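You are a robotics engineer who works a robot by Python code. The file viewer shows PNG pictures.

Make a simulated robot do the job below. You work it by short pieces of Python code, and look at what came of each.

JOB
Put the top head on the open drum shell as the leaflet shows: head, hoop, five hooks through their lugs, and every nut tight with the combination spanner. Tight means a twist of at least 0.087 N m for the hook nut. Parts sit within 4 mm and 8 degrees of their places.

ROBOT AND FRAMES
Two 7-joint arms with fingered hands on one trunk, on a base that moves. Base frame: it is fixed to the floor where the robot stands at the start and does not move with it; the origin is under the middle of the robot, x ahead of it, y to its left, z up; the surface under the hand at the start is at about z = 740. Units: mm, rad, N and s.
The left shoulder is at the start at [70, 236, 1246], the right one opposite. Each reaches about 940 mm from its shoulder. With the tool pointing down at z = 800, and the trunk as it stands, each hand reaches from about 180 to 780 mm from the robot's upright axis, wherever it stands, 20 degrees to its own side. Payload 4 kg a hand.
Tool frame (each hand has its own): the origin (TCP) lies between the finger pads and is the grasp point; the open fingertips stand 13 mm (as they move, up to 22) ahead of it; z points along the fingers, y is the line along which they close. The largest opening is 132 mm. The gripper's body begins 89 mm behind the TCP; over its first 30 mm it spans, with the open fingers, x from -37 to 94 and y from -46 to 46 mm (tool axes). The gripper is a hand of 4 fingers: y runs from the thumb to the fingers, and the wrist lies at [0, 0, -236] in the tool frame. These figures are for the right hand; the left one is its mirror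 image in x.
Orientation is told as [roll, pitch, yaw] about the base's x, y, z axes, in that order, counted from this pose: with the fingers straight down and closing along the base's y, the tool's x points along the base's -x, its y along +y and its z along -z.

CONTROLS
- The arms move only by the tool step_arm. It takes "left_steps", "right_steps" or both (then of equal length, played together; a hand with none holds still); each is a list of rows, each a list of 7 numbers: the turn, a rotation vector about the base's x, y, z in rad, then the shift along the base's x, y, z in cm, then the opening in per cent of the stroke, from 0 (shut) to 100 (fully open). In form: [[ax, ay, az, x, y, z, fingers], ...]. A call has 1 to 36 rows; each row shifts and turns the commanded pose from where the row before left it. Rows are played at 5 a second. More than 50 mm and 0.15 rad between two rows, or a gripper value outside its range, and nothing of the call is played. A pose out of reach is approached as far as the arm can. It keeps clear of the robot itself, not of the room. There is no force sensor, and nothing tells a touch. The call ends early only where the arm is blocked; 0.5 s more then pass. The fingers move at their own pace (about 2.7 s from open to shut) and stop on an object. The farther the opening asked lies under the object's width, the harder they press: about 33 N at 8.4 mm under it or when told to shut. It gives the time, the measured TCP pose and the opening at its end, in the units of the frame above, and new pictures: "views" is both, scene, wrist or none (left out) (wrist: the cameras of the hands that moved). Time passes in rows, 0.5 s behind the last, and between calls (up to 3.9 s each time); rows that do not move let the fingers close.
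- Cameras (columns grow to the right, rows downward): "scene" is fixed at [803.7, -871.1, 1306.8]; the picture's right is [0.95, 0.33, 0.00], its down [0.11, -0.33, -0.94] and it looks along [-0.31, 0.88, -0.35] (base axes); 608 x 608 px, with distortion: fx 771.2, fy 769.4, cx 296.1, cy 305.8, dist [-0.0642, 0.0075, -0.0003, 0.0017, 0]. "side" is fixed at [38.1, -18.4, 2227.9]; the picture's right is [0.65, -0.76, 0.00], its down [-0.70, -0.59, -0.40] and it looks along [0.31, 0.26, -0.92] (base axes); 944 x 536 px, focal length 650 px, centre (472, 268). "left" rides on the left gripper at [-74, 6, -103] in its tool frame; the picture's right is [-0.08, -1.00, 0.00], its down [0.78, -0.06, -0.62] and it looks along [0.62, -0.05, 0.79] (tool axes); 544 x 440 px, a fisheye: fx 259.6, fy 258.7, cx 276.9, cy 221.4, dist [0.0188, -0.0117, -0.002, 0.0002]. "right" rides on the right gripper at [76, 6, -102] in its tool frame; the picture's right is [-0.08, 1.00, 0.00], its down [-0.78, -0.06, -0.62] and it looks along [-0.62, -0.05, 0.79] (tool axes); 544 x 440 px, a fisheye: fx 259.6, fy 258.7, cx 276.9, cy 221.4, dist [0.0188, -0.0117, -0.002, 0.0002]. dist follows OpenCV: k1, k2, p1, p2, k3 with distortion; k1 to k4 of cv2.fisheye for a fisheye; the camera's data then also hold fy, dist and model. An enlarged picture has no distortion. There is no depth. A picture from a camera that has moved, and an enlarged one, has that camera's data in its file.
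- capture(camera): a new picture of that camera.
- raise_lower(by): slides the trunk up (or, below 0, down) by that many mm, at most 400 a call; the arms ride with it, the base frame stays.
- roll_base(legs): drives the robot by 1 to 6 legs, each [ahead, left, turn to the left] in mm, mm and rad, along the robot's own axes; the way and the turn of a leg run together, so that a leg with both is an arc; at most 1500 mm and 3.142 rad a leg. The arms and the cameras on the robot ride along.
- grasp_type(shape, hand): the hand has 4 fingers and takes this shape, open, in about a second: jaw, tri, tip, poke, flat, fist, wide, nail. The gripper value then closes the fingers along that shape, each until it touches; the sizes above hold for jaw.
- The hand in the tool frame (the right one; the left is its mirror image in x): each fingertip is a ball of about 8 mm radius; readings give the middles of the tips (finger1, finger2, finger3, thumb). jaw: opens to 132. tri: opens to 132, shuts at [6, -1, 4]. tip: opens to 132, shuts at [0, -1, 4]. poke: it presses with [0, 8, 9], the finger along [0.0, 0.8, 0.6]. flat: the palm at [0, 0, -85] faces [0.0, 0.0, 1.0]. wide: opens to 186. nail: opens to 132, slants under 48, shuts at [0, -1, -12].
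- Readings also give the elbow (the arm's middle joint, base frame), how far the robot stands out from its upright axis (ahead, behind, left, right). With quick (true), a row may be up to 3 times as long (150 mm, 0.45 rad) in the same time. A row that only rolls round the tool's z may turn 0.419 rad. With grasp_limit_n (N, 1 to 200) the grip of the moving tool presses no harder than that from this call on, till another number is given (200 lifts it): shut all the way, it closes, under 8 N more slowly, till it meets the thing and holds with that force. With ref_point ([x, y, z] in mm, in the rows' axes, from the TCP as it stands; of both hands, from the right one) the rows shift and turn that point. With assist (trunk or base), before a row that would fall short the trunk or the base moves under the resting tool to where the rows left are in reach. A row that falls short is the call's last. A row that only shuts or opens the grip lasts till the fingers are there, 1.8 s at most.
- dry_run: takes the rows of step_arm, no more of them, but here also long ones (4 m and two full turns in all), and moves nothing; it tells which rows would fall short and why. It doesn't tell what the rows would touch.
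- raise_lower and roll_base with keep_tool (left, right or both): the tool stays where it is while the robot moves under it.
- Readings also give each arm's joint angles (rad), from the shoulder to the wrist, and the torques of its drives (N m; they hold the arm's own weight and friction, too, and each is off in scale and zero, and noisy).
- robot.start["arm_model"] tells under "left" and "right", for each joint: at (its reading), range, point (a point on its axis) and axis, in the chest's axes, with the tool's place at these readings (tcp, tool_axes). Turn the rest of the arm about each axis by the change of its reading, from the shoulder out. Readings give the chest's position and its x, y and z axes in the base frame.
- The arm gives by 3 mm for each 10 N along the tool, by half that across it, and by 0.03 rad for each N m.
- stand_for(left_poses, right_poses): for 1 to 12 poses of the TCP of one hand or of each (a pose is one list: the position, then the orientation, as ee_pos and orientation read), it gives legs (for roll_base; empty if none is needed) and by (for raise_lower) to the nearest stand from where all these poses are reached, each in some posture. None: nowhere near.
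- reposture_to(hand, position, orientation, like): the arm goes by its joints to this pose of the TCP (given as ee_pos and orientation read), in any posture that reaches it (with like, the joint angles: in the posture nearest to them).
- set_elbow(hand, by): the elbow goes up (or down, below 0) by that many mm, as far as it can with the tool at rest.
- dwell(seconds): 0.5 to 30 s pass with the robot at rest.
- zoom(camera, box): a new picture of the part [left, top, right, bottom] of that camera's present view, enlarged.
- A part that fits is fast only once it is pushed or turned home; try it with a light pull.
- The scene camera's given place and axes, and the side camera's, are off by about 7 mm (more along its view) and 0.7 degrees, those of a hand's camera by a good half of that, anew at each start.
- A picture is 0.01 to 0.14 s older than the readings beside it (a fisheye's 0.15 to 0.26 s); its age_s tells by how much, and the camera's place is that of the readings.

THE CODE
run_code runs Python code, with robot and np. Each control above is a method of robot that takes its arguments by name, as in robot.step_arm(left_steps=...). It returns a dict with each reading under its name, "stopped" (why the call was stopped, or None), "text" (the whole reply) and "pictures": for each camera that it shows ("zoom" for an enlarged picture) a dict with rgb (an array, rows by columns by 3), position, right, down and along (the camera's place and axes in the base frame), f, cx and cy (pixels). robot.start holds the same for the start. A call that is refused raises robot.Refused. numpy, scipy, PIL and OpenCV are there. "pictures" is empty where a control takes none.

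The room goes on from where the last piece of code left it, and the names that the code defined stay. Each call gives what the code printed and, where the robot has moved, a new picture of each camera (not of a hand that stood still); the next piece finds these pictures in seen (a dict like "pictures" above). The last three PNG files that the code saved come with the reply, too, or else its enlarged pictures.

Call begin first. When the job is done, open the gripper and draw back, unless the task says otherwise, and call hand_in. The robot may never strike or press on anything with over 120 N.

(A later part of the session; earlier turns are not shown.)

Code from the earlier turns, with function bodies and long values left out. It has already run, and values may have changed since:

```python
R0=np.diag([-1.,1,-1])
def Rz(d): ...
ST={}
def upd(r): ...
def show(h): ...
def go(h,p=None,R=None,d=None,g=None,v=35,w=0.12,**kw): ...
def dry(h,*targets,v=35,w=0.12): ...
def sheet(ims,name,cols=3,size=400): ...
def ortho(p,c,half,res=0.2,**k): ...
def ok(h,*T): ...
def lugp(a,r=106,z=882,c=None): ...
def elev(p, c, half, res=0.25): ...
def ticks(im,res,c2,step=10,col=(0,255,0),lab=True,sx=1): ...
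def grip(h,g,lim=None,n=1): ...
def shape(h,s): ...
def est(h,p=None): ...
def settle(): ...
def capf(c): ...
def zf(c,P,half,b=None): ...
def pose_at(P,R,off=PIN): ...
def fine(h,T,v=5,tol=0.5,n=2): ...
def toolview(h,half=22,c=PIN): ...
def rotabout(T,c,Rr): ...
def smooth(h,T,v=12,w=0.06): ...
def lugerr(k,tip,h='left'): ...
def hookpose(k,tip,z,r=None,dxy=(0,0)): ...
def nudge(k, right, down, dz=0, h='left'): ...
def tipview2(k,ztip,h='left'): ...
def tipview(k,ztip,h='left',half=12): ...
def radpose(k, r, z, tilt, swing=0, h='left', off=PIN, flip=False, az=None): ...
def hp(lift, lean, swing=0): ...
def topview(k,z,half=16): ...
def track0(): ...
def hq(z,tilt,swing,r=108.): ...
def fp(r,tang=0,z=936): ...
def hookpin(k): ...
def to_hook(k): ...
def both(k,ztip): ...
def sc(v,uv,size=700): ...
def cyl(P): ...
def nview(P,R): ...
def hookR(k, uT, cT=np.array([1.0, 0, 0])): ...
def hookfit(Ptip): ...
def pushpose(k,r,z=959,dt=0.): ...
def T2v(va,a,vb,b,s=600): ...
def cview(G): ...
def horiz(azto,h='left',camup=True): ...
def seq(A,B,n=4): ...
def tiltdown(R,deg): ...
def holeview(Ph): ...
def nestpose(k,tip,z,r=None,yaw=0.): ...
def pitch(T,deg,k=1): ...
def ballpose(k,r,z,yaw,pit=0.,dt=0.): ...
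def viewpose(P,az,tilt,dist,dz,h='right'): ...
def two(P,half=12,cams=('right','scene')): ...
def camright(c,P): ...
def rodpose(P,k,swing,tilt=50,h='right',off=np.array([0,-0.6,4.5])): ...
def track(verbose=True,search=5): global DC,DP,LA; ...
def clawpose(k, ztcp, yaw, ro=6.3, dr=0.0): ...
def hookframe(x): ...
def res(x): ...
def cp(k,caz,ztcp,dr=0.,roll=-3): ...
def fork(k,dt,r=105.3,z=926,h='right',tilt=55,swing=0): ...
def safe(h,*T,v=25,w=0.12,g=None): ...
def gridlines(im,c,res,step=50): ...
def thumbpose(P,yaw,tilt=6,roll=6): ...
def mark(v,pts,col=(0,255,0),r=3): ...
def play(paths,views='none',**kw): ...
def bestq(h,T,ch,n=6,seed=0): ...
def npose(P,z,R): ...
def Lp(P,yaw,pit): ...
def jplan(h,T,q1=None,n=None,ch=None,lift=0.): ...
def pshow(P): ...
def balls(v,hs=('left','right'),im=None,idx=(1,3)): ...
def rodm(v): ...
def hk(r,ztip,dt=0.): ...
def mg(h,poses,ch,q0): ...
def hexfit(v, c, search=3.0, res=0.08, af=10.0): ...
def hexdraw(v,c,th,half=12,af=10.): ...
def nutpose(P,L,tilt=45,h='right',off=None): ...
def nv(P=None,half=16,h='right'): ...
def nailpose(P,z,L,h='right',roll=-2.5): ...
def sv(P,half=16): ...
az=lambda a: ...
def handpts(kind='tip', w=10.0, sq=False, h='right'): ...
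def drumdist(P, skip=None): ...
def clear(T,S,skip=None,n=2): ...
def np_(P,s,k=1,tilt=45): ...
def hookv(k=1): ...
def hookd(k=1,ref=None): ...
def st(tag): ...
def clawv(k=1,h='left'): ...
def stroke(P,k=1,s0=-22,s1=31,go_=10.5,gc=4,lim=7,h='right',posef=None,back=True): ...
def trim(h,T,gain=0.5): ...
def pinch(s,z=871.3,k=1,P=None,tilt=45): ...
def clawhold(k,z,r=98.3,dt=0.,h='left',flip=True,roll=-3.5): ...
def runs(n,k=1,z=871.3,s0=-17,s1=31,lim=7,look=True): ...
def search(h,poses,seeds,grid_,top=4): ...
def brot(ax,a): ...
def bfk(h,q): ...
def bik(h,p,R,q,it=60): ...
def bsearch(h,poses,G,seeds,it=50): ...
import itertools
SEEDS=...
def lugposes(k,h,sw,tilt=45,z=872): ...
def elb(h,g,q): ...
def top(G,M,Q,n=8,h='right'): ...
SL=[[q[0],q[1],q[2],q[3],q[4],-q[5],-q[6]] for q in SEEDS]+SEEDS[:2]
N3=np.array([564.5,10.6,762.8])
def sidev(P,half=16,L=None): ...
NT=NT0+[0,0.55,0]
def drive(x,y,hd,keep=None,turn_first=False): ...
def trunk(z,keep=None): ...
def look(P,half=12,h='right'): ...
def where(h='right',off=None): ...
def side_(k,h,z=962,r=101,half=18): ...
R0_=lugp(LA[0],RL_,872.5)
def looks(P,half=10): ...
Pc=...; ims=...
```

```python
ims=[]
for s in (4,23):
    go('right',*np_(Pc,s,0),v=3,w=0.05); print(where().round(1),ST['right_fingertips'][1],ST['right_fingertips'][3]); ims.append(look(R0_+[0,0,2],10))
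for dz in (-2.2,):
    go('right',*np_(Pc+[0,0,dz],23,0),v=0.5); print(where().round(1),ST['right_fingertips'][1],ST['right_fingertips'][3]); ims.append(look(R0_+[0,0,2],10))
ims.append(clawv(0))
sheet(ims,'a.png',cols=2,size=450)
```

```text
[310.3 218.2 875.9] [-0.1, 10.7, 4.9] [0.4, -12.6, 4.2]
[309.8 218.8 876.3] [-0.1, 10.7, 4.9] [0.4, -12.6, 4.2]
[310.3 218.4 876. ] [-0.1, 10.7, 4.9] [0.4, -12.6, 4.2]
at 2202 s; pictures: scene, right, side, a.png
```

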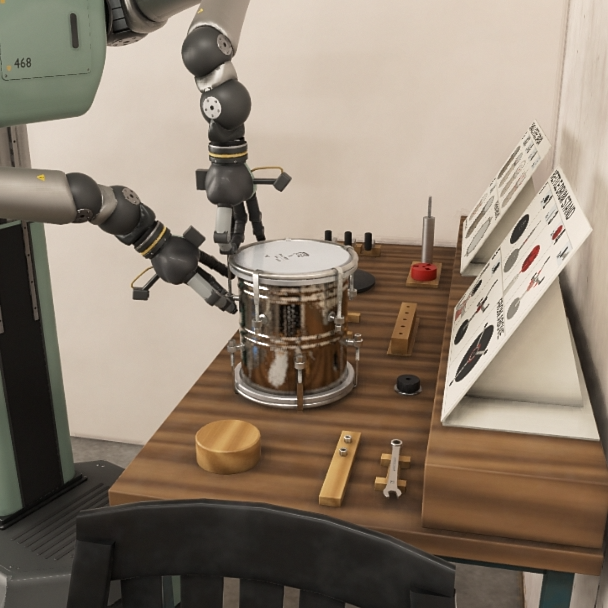

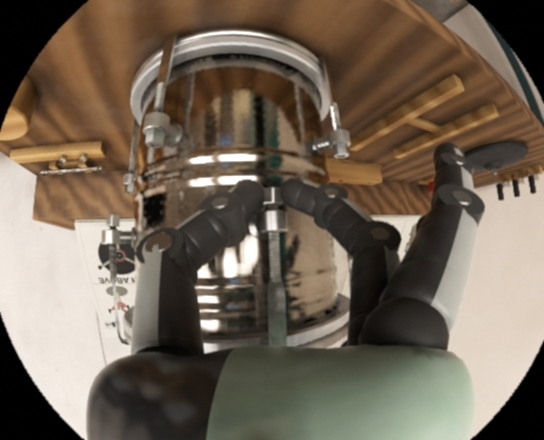

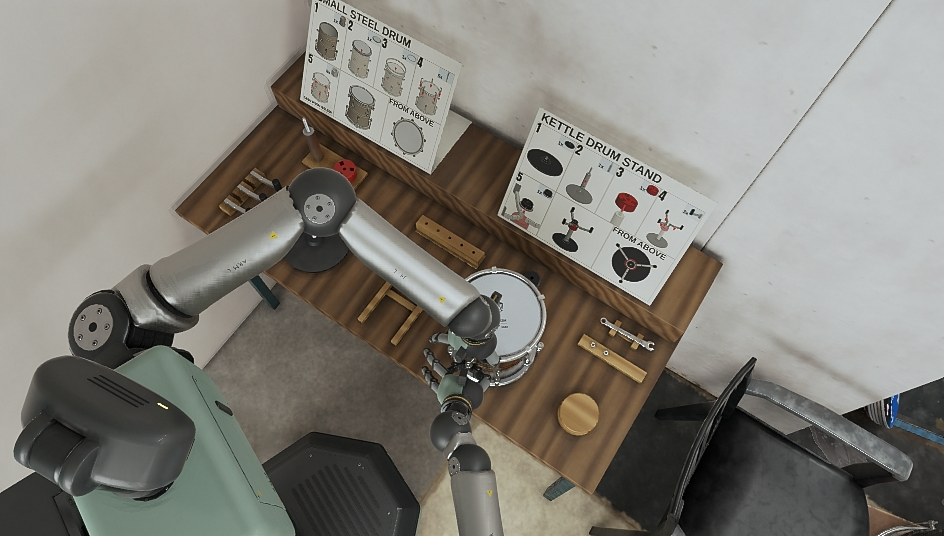

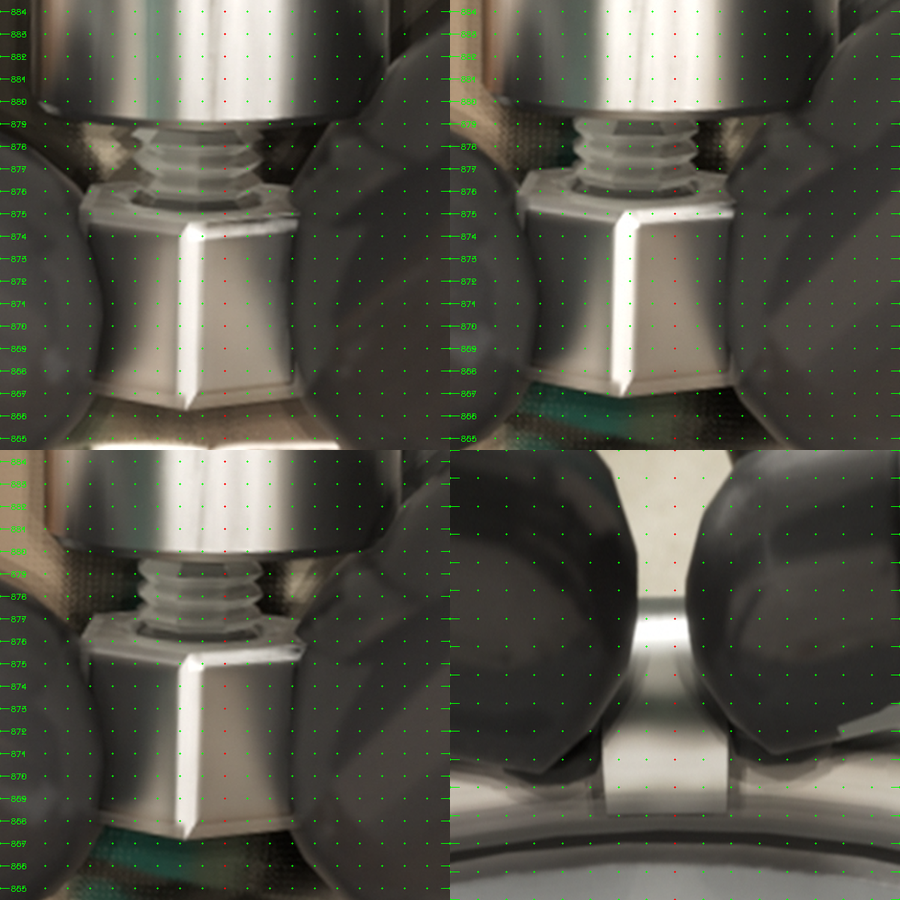

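```python
go('right',*np_(Pc+[0,0,-3.6],23,0),v=0.5); print(where().round(1),ST['right_fingertips'][1],ST['right_fingertips'][3])
sheet([look(R0_+[0,0,2],10),looks(R0_+[0,0,2],10)],'a.png',cols=2,size=450)
```

```text
[310.3 218.3 873.2] [0.3, 9.9, 5.3] [0.5, -12.1, 3.3]
at 2203 s; pictures: scene, side, a.png
```

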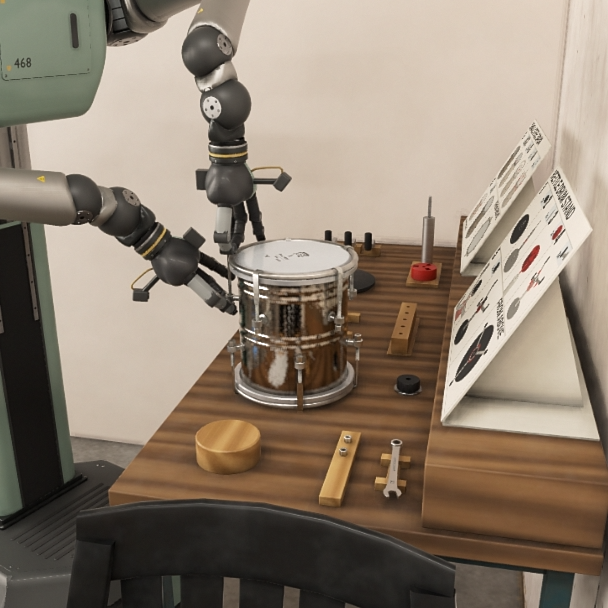

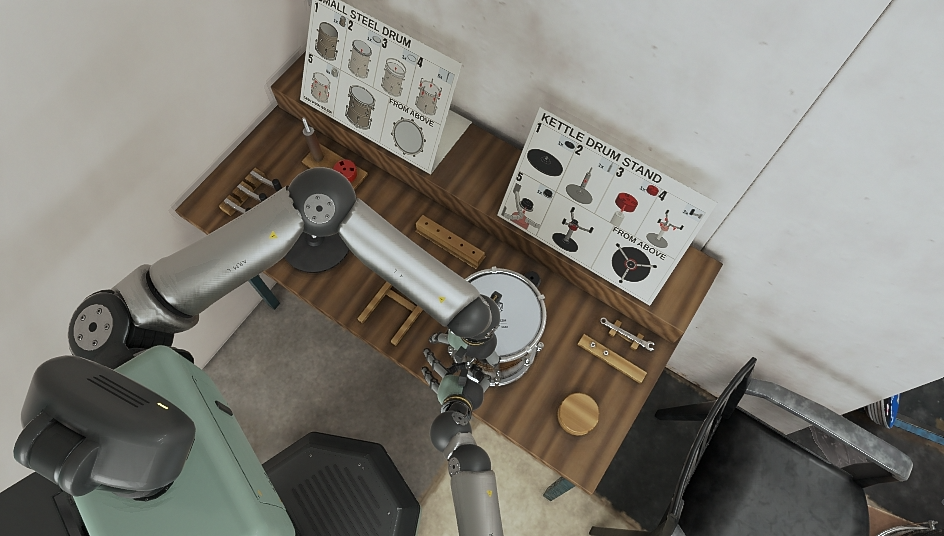

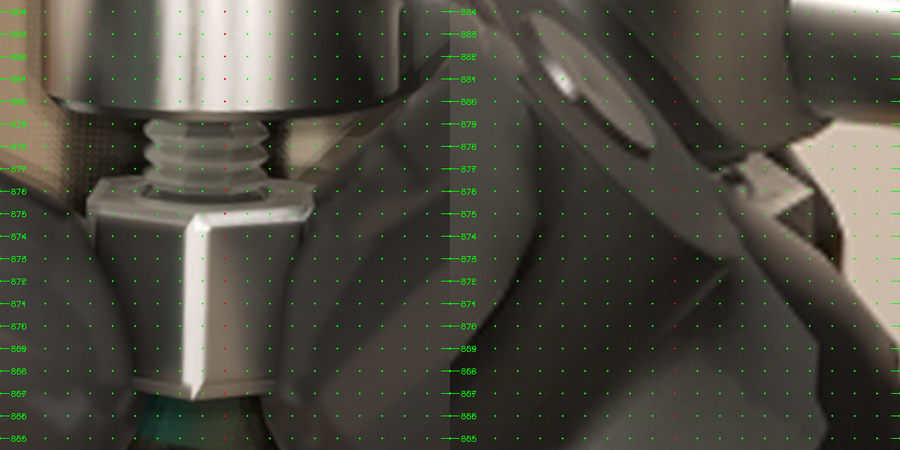

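```python
go('right',*np_(Pc+[0,0,-2.0],23,0),v=1)
grip('right',12.5,n=3); settle()
go('right',*np_(Pc+[0,0,-6]+35*az(205),15,0),v=6)
grip('left',14,n=3); go('left',d=[0,0,18],v=5)
ims=[look(R0_+[0,0,2],10),looks(R0_+[0,0,2],10),clawv(0)]
go('left',d=[0,0,100],v=20)
# look at the H-stand
v=capf('side'); c=np.array([352,470,756.]); vz=zf('side',c,70); ims.append(gridlines(ortho(vz,c,60,0.15),c,0.15,10))
sheet(ims,'a.png',cols=2,size=600); track()
```

```text
drum [416.225 228.911   0.536] change [ 0.003 -0.042  0.007] res 0.05 [0.79, 0.85, 0.92]
at 2214 s; pictures: scene, right, left, side, a.png
```

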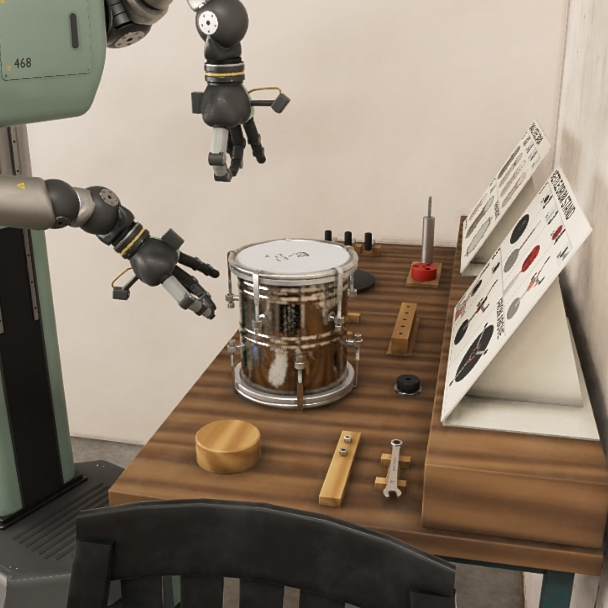

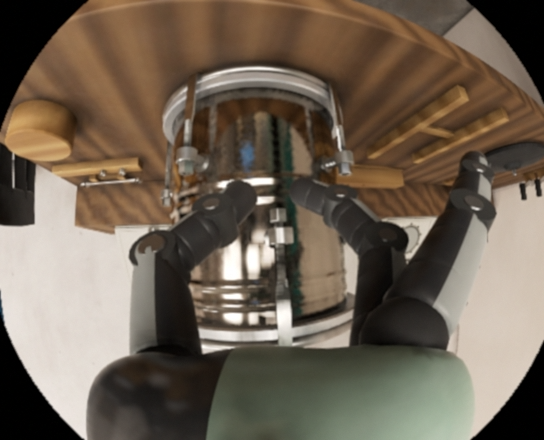

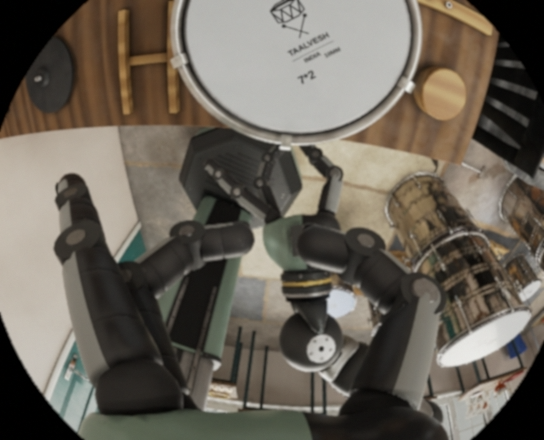

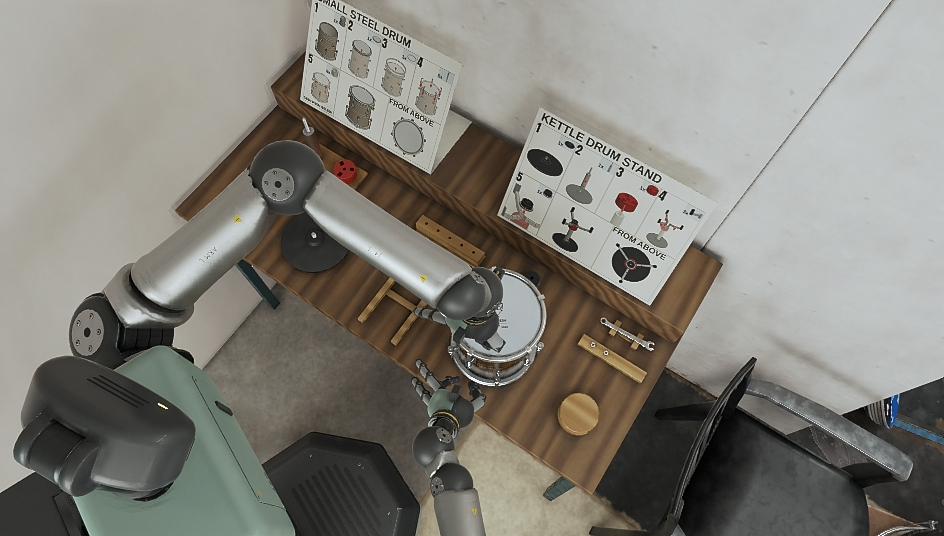

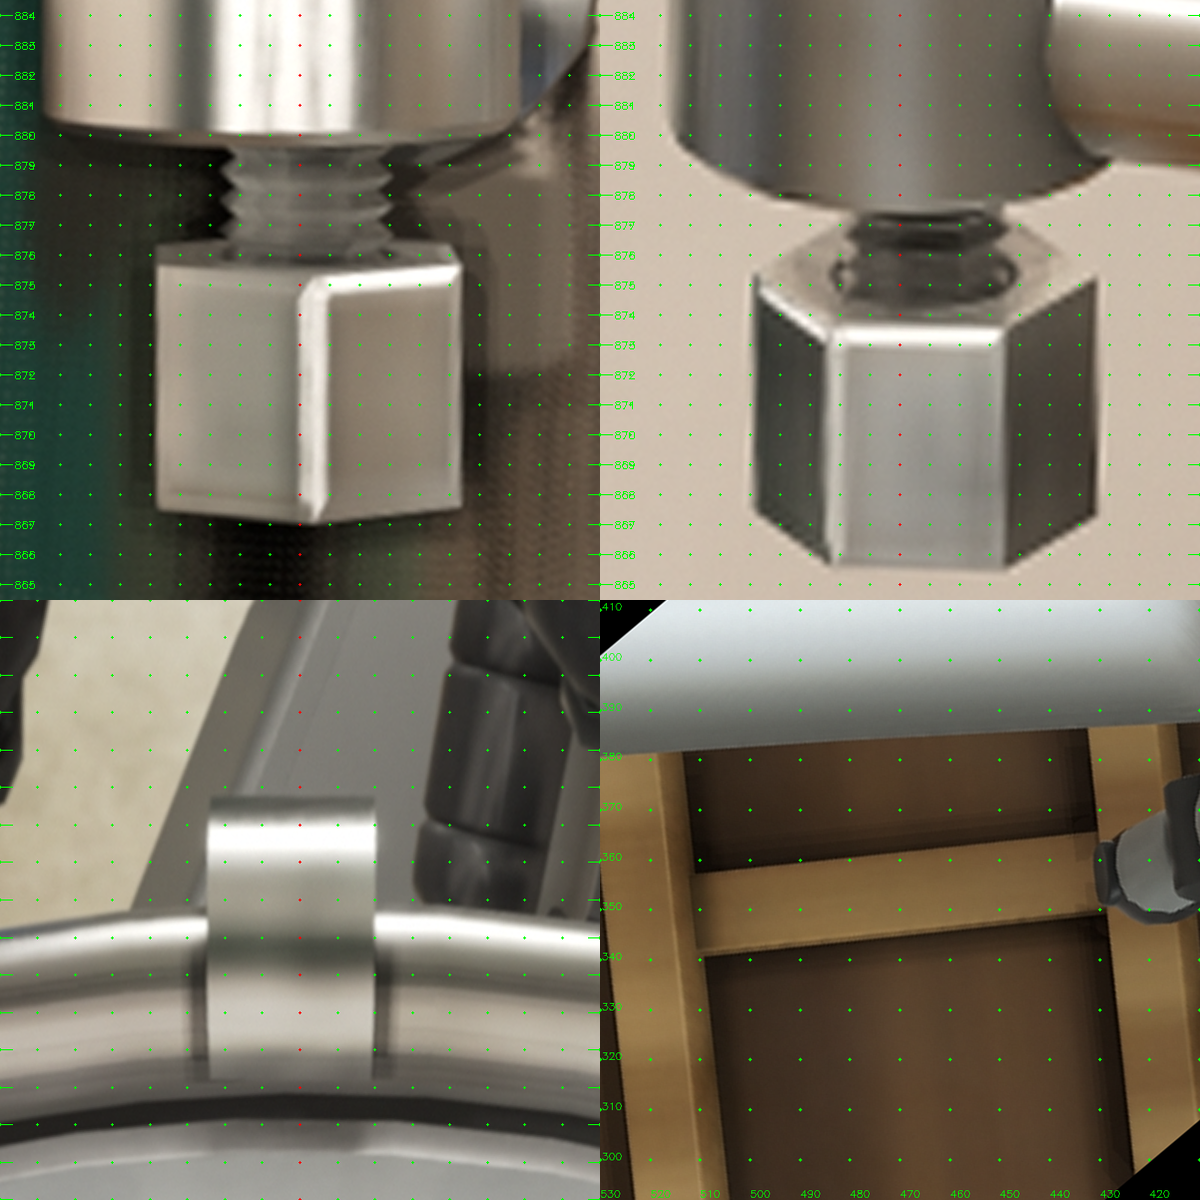

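```python
def barp(x): return np.array([x,412.5+(x-261)*np.tan(np.radians(5.5)),756.])
BA,BB=barp(268),barp(306)
G=[g for g in itertools.product([-140,-88,-40],[160,220,280],[1200,1250,1300],[0])]
PS=[nailpose(N3,753,252),nailpose(N3,1010,250),nailpose([420,230],1010,246),nailpose(BA,1010,246),nailpose(BA,757,246)]
M,Q=bsearch('right',PS,G,SEEDS); top(G,M,Q,4)
G=[g for g in itertools.product([-300,-250,-200,-140],[200,300,400,500],[1150,1200,1250,1300,1350],[0,15,30])]
PL=[nutpose(BA+[0,0,5],185.5,42,'left'),nutpose(BB+[0,0,5],185.5,42,'left'),nutpose(BA+[0,0,120],185.5,42,'left')]
M,Q=bsearch('left',PL,G,SL); top(G,M,Q,8,'left')
G=[g for g in itertools.product([-250,-200,-140,-80],[250,350,450,550],[1250,1300,1350],[-30,-15,0])]
M,Q=bsearch('left',lugposes(4,'left',(-23,0,16)),G,SL); M2,Q2=bsearch('right',[clawhold(4,962,h='right',flip=False,roll=-2.5)],G,SEEDS)
for i in np.argsort(-np.minimum(M,M2))[:6]: print(G[i],round(M[i],2),round(M2[i],2),Q[i][0].round(2),Q2[i][0].round(2),*elb('left',G[i],Q[i][0]),*elb('right',G[i],Q2[i][0]))
```

```text
0.16 (-88, 280, 1300, 0) [ 1.3   0.19 -2.21  0.49 -1.    0.47 -0.74] [ 1.28 -0.24 -2.04  1.36 -1.11 -0.15  0.47] [ 311.    4. 1192.] [ 559.   38. 1060.] [ 296.  156. 1194.]
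0.15 (-88, 280, 1250, 0) [ 1.42  0.31 -2.1   0.72 -1.1   0.34 -0.73] [ 1.44 -0.25 -2.04  1.49 -1.1  -0.05  0.6 ] [ 315.  -34. 1183.] [ 563.   30. 1064.] [ 308.  156. 1195.]
0.15 (-88, 280, 1200, 0) [ 1.54  0.37 -2.13  0.89 -1.12  0.36 -0.66] [ 1.6  -0.25 -2.03  1.6  -1.08  0.05  0.7 ] [ 316.  -55. 1175.] [ 560.   30. 1063.] [ 312.  157. 1197.]
0.15 (-40, 280, 1300, 0) [ 1.32  0.44 -1.98  0.94 -1.05  0.14 -0.68] [ 1.25 -0.25 -2.04  1.47 -1.13 -0.23  0.58] [ 344.  -76. 1208.] [ 570.   16. 1067.] [ 339.  158. 1185.]
0.78 (-300, 200, 1350, 15) [ 0.84  0.45 -1.7   1.42 -0.06 -0.85  0.05] [ 0.85  0.57 -1.43  1.73 -0.44 -1.03  0.16] [ -93.  627. 1130.] [ 70. 452. 980.] [-106.  662. 1152.]
0.69 (-300, 200, 1300, 15) [ 0.91  0.51 -1.68  1.57 -0.21 -0.93  0.15] [ 0.89  0.57 -1.31  1.82 -0.74 -1.08  0.36] [ -89.  648. 1104.] [ 77. 456. 981.] [ -98.  666. 1113.]
0.68 (-250, 300, 1350, 15) [ 0.65  0.32 -1.64  1.49  0.21 -1.05 -0.25] [ 0.64  0.41 -1.41  1.82  0.01 -1.29 -0.28] [ -68.  677. 1080.] [ 63. 459. 957.] [ -76.  704. 1089.]
0.66 (-300, 300, 1350, 0) [ 0.82  0.52 -1.75  1.54 -0.03 -1.08  0.26] [ 0.72  0.63 -1.34  1.86 -0.43 -1.28  0.28] [  -1.  681. 1132.] [ 90. 462. 979.] [ -26.  716. 1133.]
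0.66 (-200, 200, 1350, 30) [ 0.77  0.36 -1.78  1.54  0.07 -0.89 -0.19] [ 0.76  0.46 -1.49  1.86 -0.28 -1.1  -0.11] [-105.  635. 1106.] [ 61. 452. 969.] [-125.  661. 1117.]
0.65 (-300, 300, 1300, 15) [ 0.76  0.3  -1.55  1.5  -0.11 -1.08 -0.05] [ 0.66  0.32 -1.15  1.76 -0.47 -1.32 -0.05] [ -83.  678. 1056.] [ 74. 463. 965.] [-102.  681. 1042.]
0.65 (-250, 200, 1300, 30) [ 0.76  0.32 -1.56  1.53 -0.14 -0.93 -0.2 ] [ 0.71  0.34 -1.2   1.79 -0.6  -1.14 -0.07] [-143.  626. 1057.] [ 61. 454. 966.] [-152.  630. 1053.]
0.62 (-250, 200, 1350, 15) [ 0.94  0.5  -1.94  1.57  0.01 -0.93  0.2 ] [ 0.92  0.65 -1.6   1.89 -0.4  -1.09  0.28] [ -37.  647. 1155.] [ 80. 456. 983.] [ -63.  685. 1172.]
(-80, 350, 1350, 0) 0.5 0.42 [ 0.98  0.68 -1.58  1.74 -0.61 -0.01 -0.74] [ 1.8   0.17 -2.12  1.8  -1.05  0.16 -0.41] [ 230.  781. 1191.] [ 366.  552. 1097.] [ 331.   82. 1415.] [ 374.  323. 1276.]
(-80, 450, 1350, -15) 0.49 0.41 [ 1.18  0.73 -1.94  1.86 -0.26 -0.16 -0.47] [ 1.8   0.09 -2.12  1.68 -1.06  0.2  -0.69] [ 348.  796. 1236.] [ 376.  555. 1093.] [ 257.  110. 1413.] [ 371.  328. 1275.]
(-140, 350, 1250, 0) 0.45 0.41 [ 1.22  0.67 -1.55  1.74 -0.74  0.12 -0.57] [ 2.03  0.14 -2.14  1.66 -1.06  0.45 -0.51] [ 204.  778. 1152.] [ 358.  548. 1101.] [ 250.   92. 1389.] [ 353.  326. 1270.]
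(-140, 350, 1300, 0) 0.54 0.4 [ 1.13  0.64 -1.57  1.65 -0.69  0.11 -0.67] [ 1.9   0.14 -2.14  1.62 -1.06  0.34 -0.53] [ 199.  768. 1175.] [ 359.  547. 1101.] [ 264.   93. 1399.] [ 360.  326. 1273.]
(-140, 350, 1350, 0) 0.65 0.4 [ 1.05  0.59 -1.58  1.54 -0.64  0.12 -0.76] [ 1.78  0.13 -2.13  1.56 -1.07  0.25 -0.57] [ 195.  754. 1200.] [ 358.  546. 1102.] [ 274.   95. 1406.] [ 368.  326. 1275.]
(-140, 450, 1250, -15) 0.41 0.4 [ 1.13  0.8  -1.48  1.87 -0.68 -0.08 -0.42] [ 2.    0.02 -2.14  1.51 -1.07  0.5  -0.78] [ 280.  816. 1142.] [ 371.  553. 1096.] [ 183.  140. 1382.] [ 351.  336. 1268.]
at 2214 s; pictures: none, as the robot has not moved
```

```python
G=[g for g in itertools.product([-170,-130,-88,-40],[200,260,320,380],[1200,1250,1300],[10,20,30])]
M,Q=bsearch('right',PS,G,SEEDS); top(G,M,Q,8)
```

```text
0.22 (-88, 260, 1300, 10) [ 1.34  0.56 -2.04  0.91 -1.    0.22 -0.64] [ 1.34 -0.13 -2.09  1.46 -1.04 -0.14  0.63] [ 343.  -66. 1215.] [ 566.   21. 1066.] [ 333.  169. 1209.]
0.21 (-40, 260, 1300, 10) [ 1.35  0.71 -2.01  1.2  -0.99  0.08 -0.54] [ 1.31 -0.16 -2.08  1.56 -1.07 -0.21  0.74] [ 374. -113. 1225.] [ 572.   11. 1068.] [ 375.  177. 1200.]
0.2 (-130, 260, 1300, 10) [ 1.3   0.34 -2.21  0.49 -0.97  0.5  -0.71] [ 1.36 -0.12 -2.09  1.36 -1.03 -0.07  0.52] [ 310.    5. 1192.] [ 556.   39. 1059.] [ 294.  165. 1213.]
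0.19 (-130, 200, 1300, 20) [ 1.32  0.65 -2.03  0.88 -0.99  0.25 -0.57] [ 1.37 -0.08 -2.1   1.32 -1.01 -0.04  0.63] [ 345.  -76. 1215.] [ 564.   22. 1066.] [ 312.  169. 1217.]
0.18 (-88, 320, 1300, 10) [ 1.32  0.64 -2.04  0.86 -1.    0.26 -0.75] [ 1.38  0.02 -2.13  1.65 -1.   -0.2   0.64] [ 333.  -31. 1214.] [ 566.   24. 1066.] [ 352.  179. 1217.]
0.18 (-88, 200, 1300, 20) [ 1.33  0.78 -2.    1.15 -0.98  0.11 -0.47] [ 1.36 -0.1  -2.09  1.41 -1.02 -0.1   0.73] [ 377. -119. 1225.] [ 570.   13. 1067.] [ 349.  175. 1213.]
0.18 (-88, 260, 1250, 10) [ 1.46  0.63 -2.07  1.06 -1.05  0.22 -0.58] [ 1.49 -0.13 -2.09  1.59 -1.04 -0.05  0.74] [ 343.  -87. 1202.] [ 566.   20. 1066.] [ 343.  171. 1209.]
0.18 (-170, 200, 1300, 20) [ 1.29  0.43 -2.22  0.47 -0.95  0.54 -0.62] [ 1.37 -0.07 -2.1   1.21 -1.    0.03  0.53] [ 308.   -7. 1191.] [ 552.   40. 1058.] [ 273.  167. 1218.]
at 2214 s; pictures: none, as the robot has not moved
```

```python
safe('right',nutpose(lugp(220,200,885),220,off=NT),nutpose([370,25,900.],243,off=NT),v=20,w=0.1)
safe('left',(np.array([320,420,1130.]),Rz(35)@R0),(np.array([300,560,1170.]),Rz(60)@R0),v=30); show('left')
drive(-70,250,10,'right'); trunk(1300,'right'); show('right'); show('left')
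safe('right',nailpose([520,20],900,252),v=25)
shape('right','nail'); grip('right',10,lim=5,n=2)
safe('right',nailpose(N3,785,252),v=18); print(fine('right',nailpose(N3,785,252)))
v=zf('right',N3,18); c,th,s=hexfit(v,N3); print(c,th,s)
sheet([hexdraw(v,c,th),sv(N3,20)],'a.png',cols=2)
```

```text
left pos [ 300.3  559.5 1170. ] ori [ 0.286 -0.057 59.759] w 19.2 err [ 0.3 -0.5  0. ] [ 0.193  0.219 -0.24 ] q [ 2.566  0.995 -2.314  2.126 -1.443  0.485 -0.871]
base None [-65.4, 248.1, 0.181] [-66.4, 249.4, 1332.5] {}
trunk None [-66.4, 251.4, 1300.1]
right pos [366.2  24.2 897.6] ori [  0.286 -44.92   63.14 ] w 15.5 err [-1.202 -0.247  0.603] [0. 0. 0.] q [ 0.667  1.677 -1.457  2.196 -0.19   0.096 -0.623]
left pos [ 292.8  654.1 1138.2] ori [ 0.229 -0.057 85.199] w 19.2 err [-0.014  0.102 -0.069] [0. 0. 0.] q [ 2.573  0.984 -2.339  2.124 -1.422  0.483 -0.867]
[-0.214 -0.863 -0.479]
[564.94   9.92 762.8 ] 30.0 5.303781033347375
at 2242 s; pictures: scene, right, left, side, a.png
```

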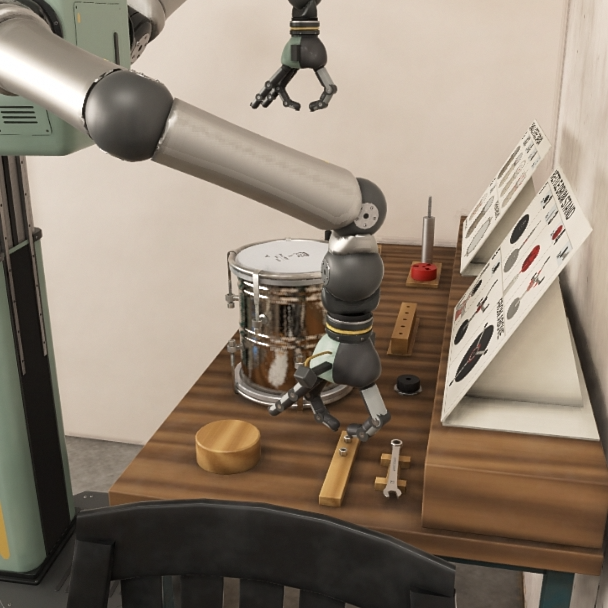

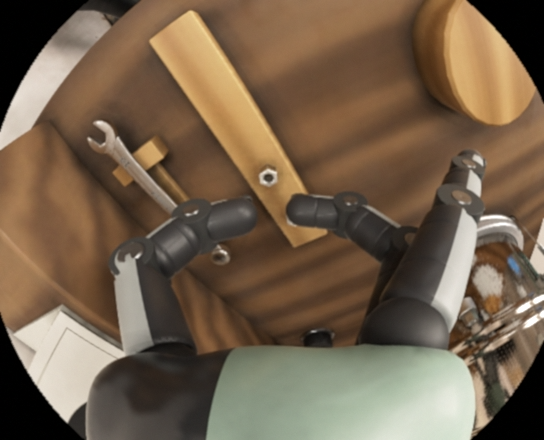

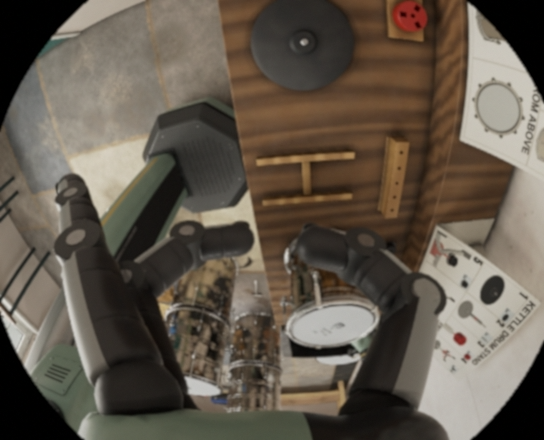

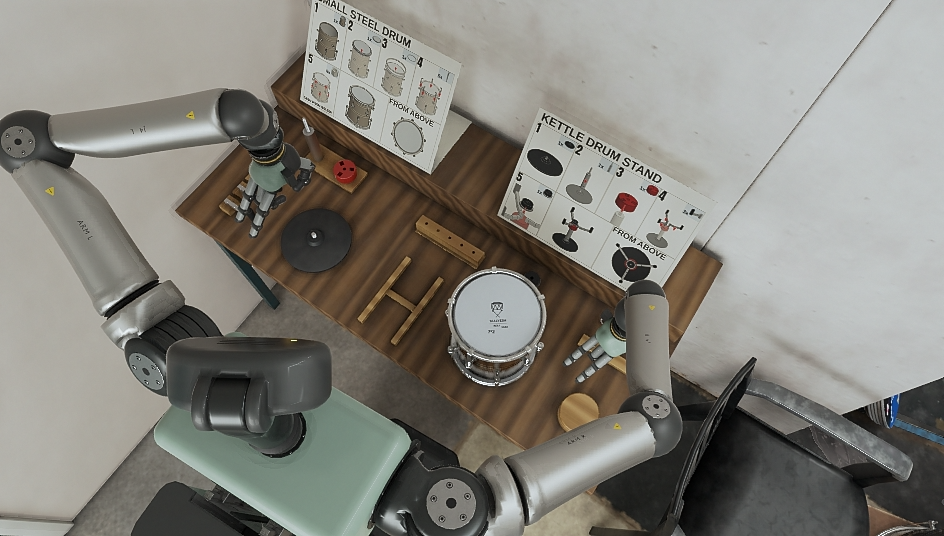

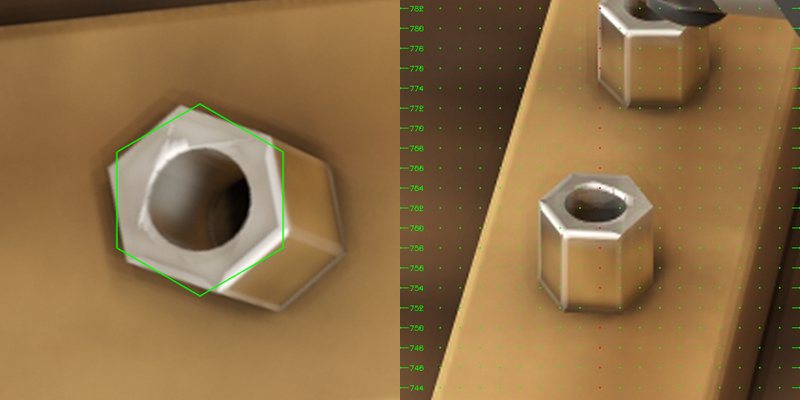

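```python
N3=c.copy(); L=252; Pk=N3+0.2*az(L)
print(fine('right',nailpose(Pk,759,L),v=6)); ims=[toolview('right',20,(0,0,3))]
go('right',*nailpose(Pk,752.6,L),v=2); settle(); print(est('right')[0].round(1))
ims+=[toolview('right',20,(0,0,3))]
grip('right',0,lim=5,n=3); settle(); ims+=[toolview('right',20,(0,0,0))]
go('right',d=[0,0,10],v=2); go('right',d=[0,0,20],v=7); settle(); print(ST['right_fingertips'],ST['right_grip_width'])
t,R=est('right'); ims+=[toolview('right',16,(0,0,-4)),sv(t+[0,0,4],14)]; print(t)
sheet(ims,'a.png',size=450)
WP=[nailpose([555,20],880,250),nailpose([520,70],1005,246),nailpose([400,240],1010,246),nailpose(BA,1005,245.5),nailpose(BA,790,245.5)]
print(dry('right',*WP))
```

```text
[-0.092 -0.393  0.321]
[563.    8.5 752.5]
[[23.0, 84.6, 1.1], [0.0, 8.7, -10.9], [-22.9, 86.1, 0.6], [0.6, -12.7, -13.1]] 4.7
[563.6     9.893 782.259]
every row is in reach
right fingertips at the last pose, as now bent (base frame): [[179.0, 427.0, 793.0], [258.0, 416.0, 802.0], [198.0, 470.0, 794.0], [278.0, 407.0, 803.0]]
at 2252 s; pictures: scene, right, side, a.png
```

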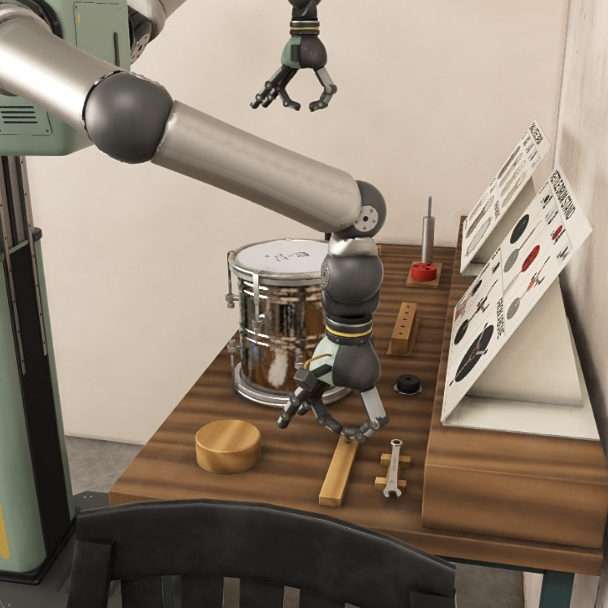

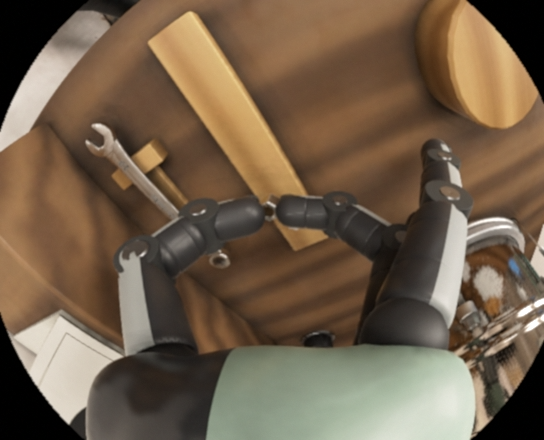

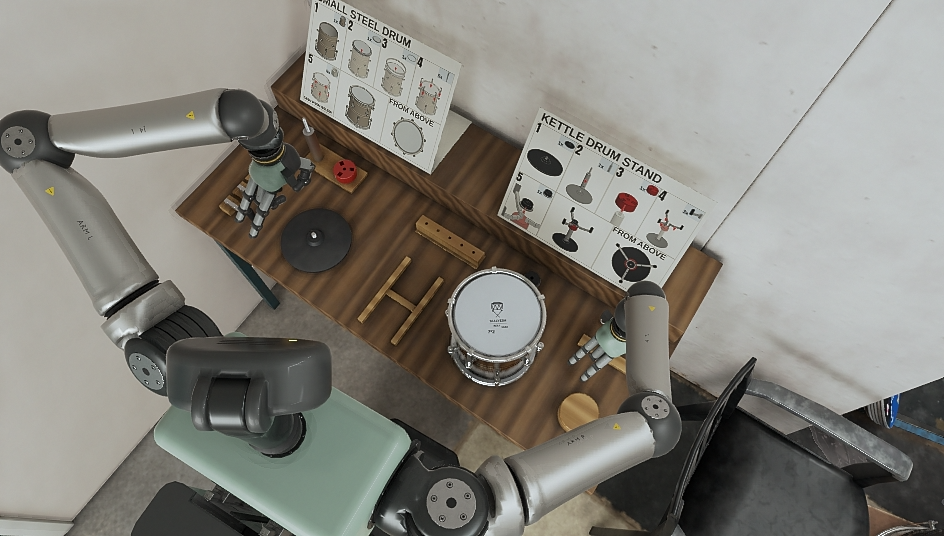

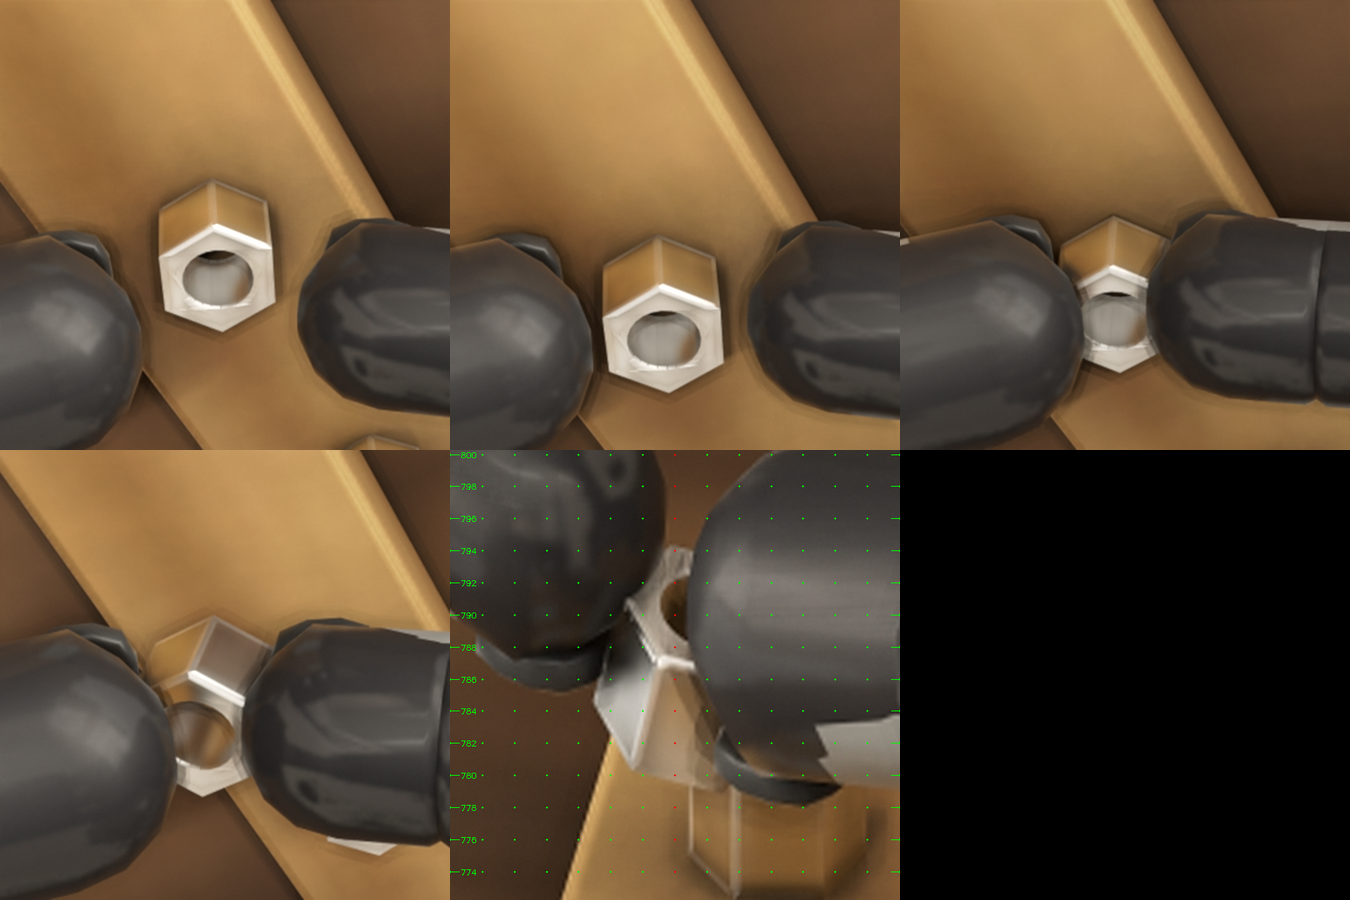

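```python
go('right',d=[0,-30,-12],v=12); ims=[toolview('right',12,(0,0,-4))]
for d in ([0,-25,0],[0,25,0],[-15,0,15],[15,0,-15]): go('right',d=d,v=25)
upd(robot.dwell(seconds=5)); ims+=[toolview('right',12,(0,0,-4))]; print(ST['right_fingertips'],ST['right_grip_width'])
t,R=est('right'); ims.append(sv(t+[0,0,4],14))
sheet(ims,'a.png',size=500)
```

```text
[[23.0, 84.6, 1.1], [0.0, 8.7, -10.9], [-22.9, 86.1, 0.6], [0.6, -12.7, -13.1]] 4.3
at 2262 s; pictures: scene, right, side, a.png
```

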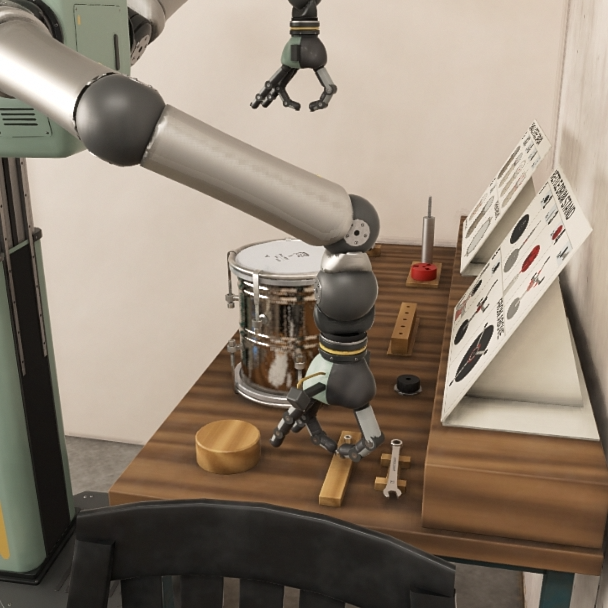

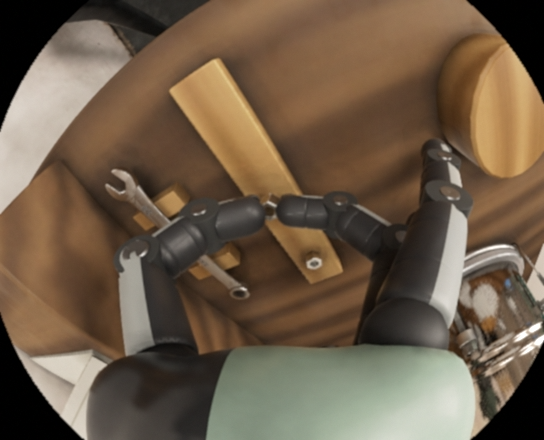

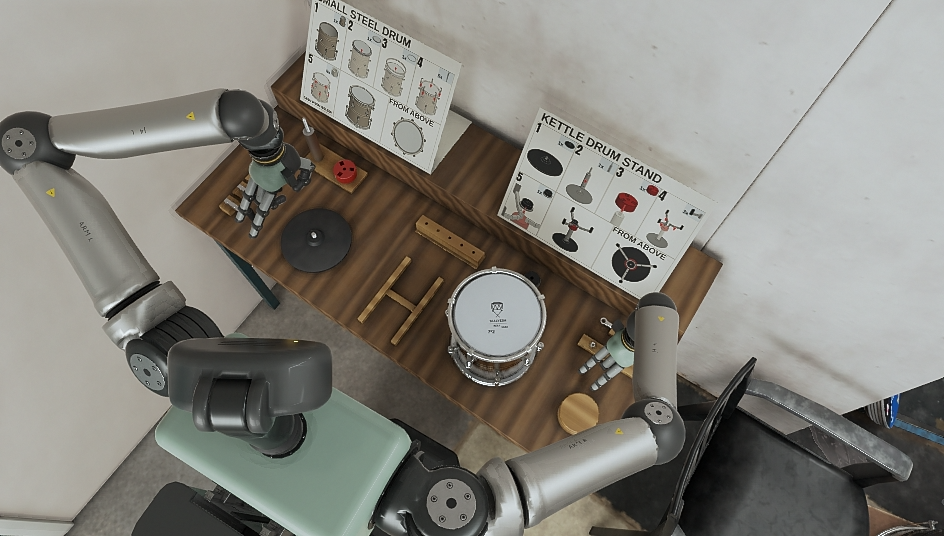

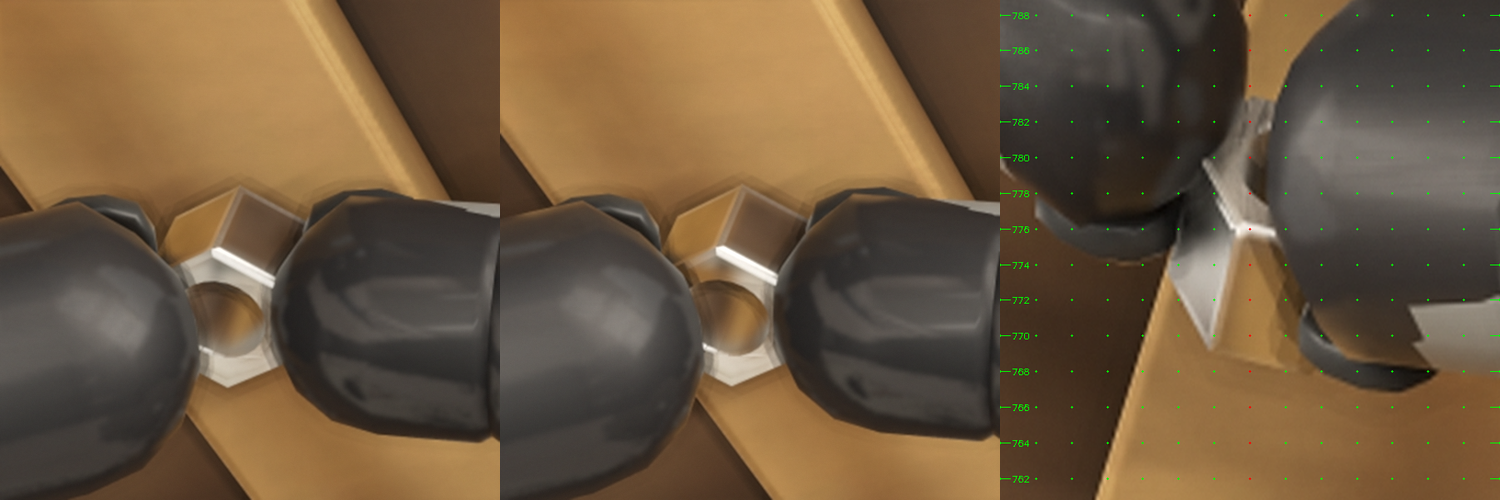

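```python
BA,BB=barp(272),barp(310)
WP=[nailpose([555,10],880,250),nailpose([520,70],1000,246),nailpose([400,240],1005,246),nailpose(BB+[0,10,0],1000,245.5),nailpose(BB,840,245.5),nailpose(BA,780,245.5)]
assert ok('right',*WP)
for T in WP: smooth('right',T,v=22)
print(fine('right',nailpose(BA,772,245.5),v=4)); show('right')
v=zf('right',BA,28); t,R=est('right')
def orthoL(v,P,half,L,step=2): res=half/250; return ticks(ortho(v,P,half,res,ex=az(L+90),ey=az(L)),res,0,step,lab=False)
vs=zf('side',BA,30)
sheet([orthoL(v,BA,20,185.5),orthoL(vs,BA,20,185.5),toolview('right',12,(0,0,-4))],'a.png',size=500); print(t,BA)
```

```text
[0.521 0.334 0.419]
right pos [271.6 414.6 772.1] ori [ 2.636  0.057 65.088] w 4.2 err [0.81  0.489 0.1  ] [ 0.005  0.147 -0.412] q [ 1.395 -0.164 -2.105  1.518 -1.026 -0.117  0.731]
[271.311 414.445 772.419] [272.    413.559 756.   ]
at 2283 s; pictures: scene, right, side, a.png
```

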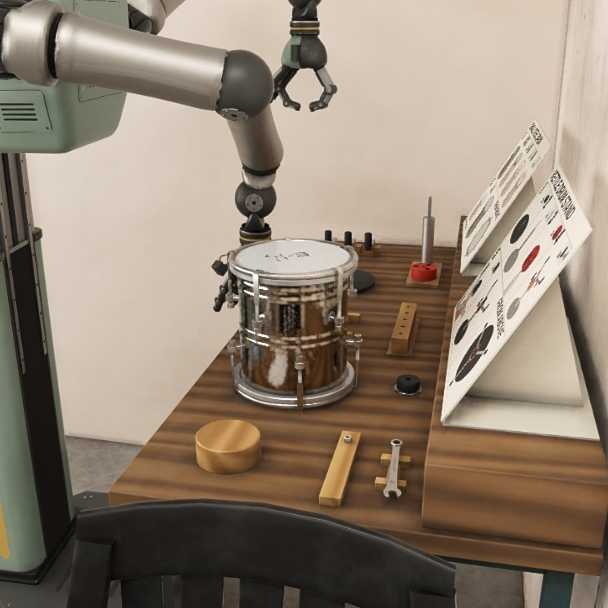

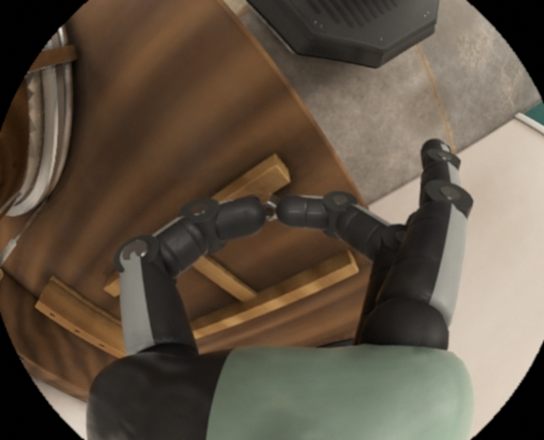

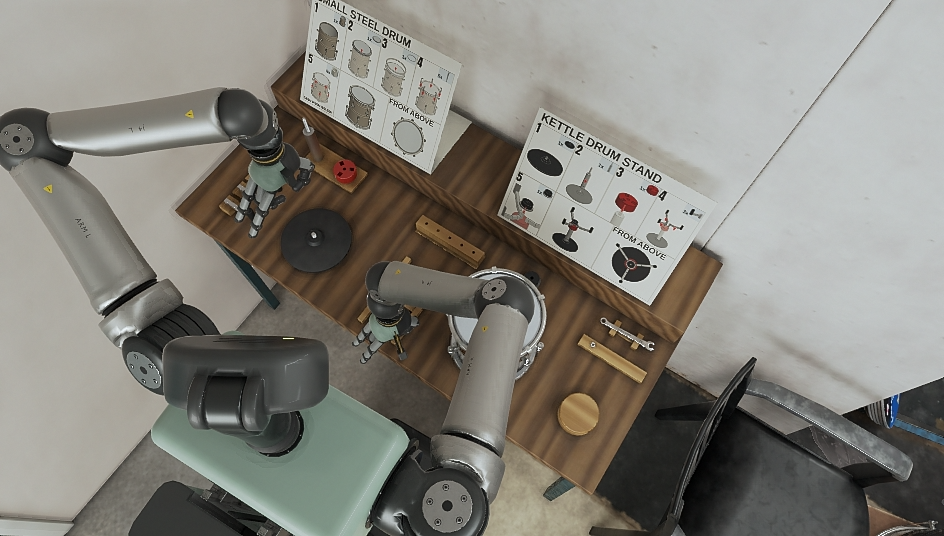

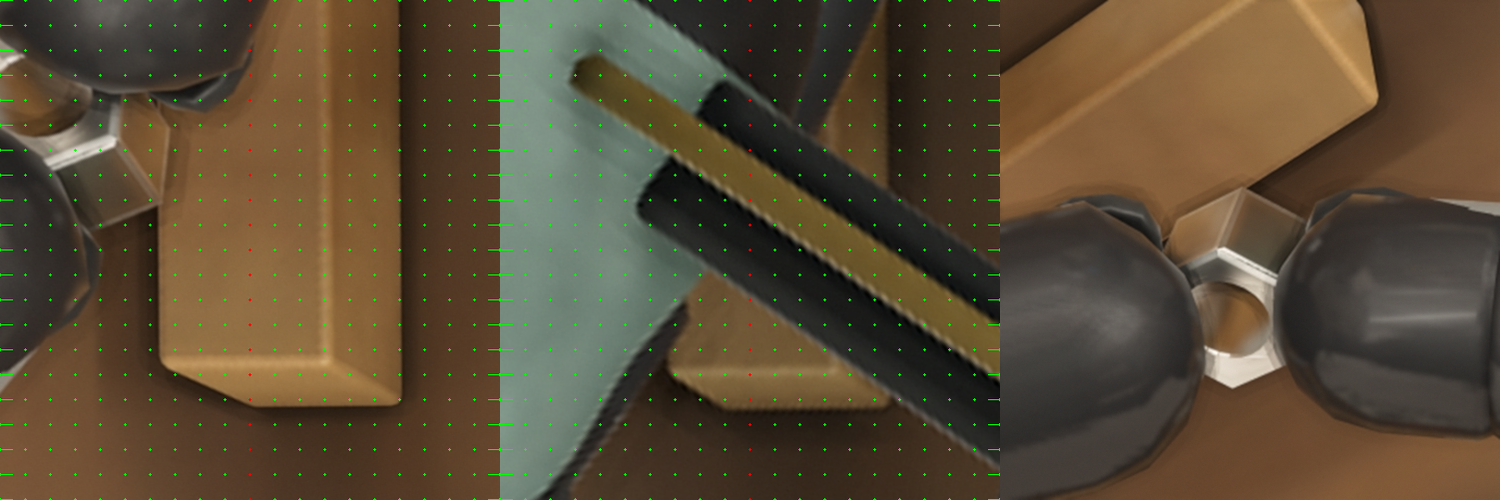

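```python
go('right',d=1.6*az(275.5)+[0,0,-12],v=2.5); settle(); t,R=est('right'); print(t)
v=zf('right',BA,28)
sheet([orthoL(v,BA,16,185.5),toolview('right',14,(0,0,-2)),zf('left',BA,25)],'a.png',size=500)
```

```text
[270.661 413.145 760.219]
at 2285 s; pictures: scene, right, side, a.png
```

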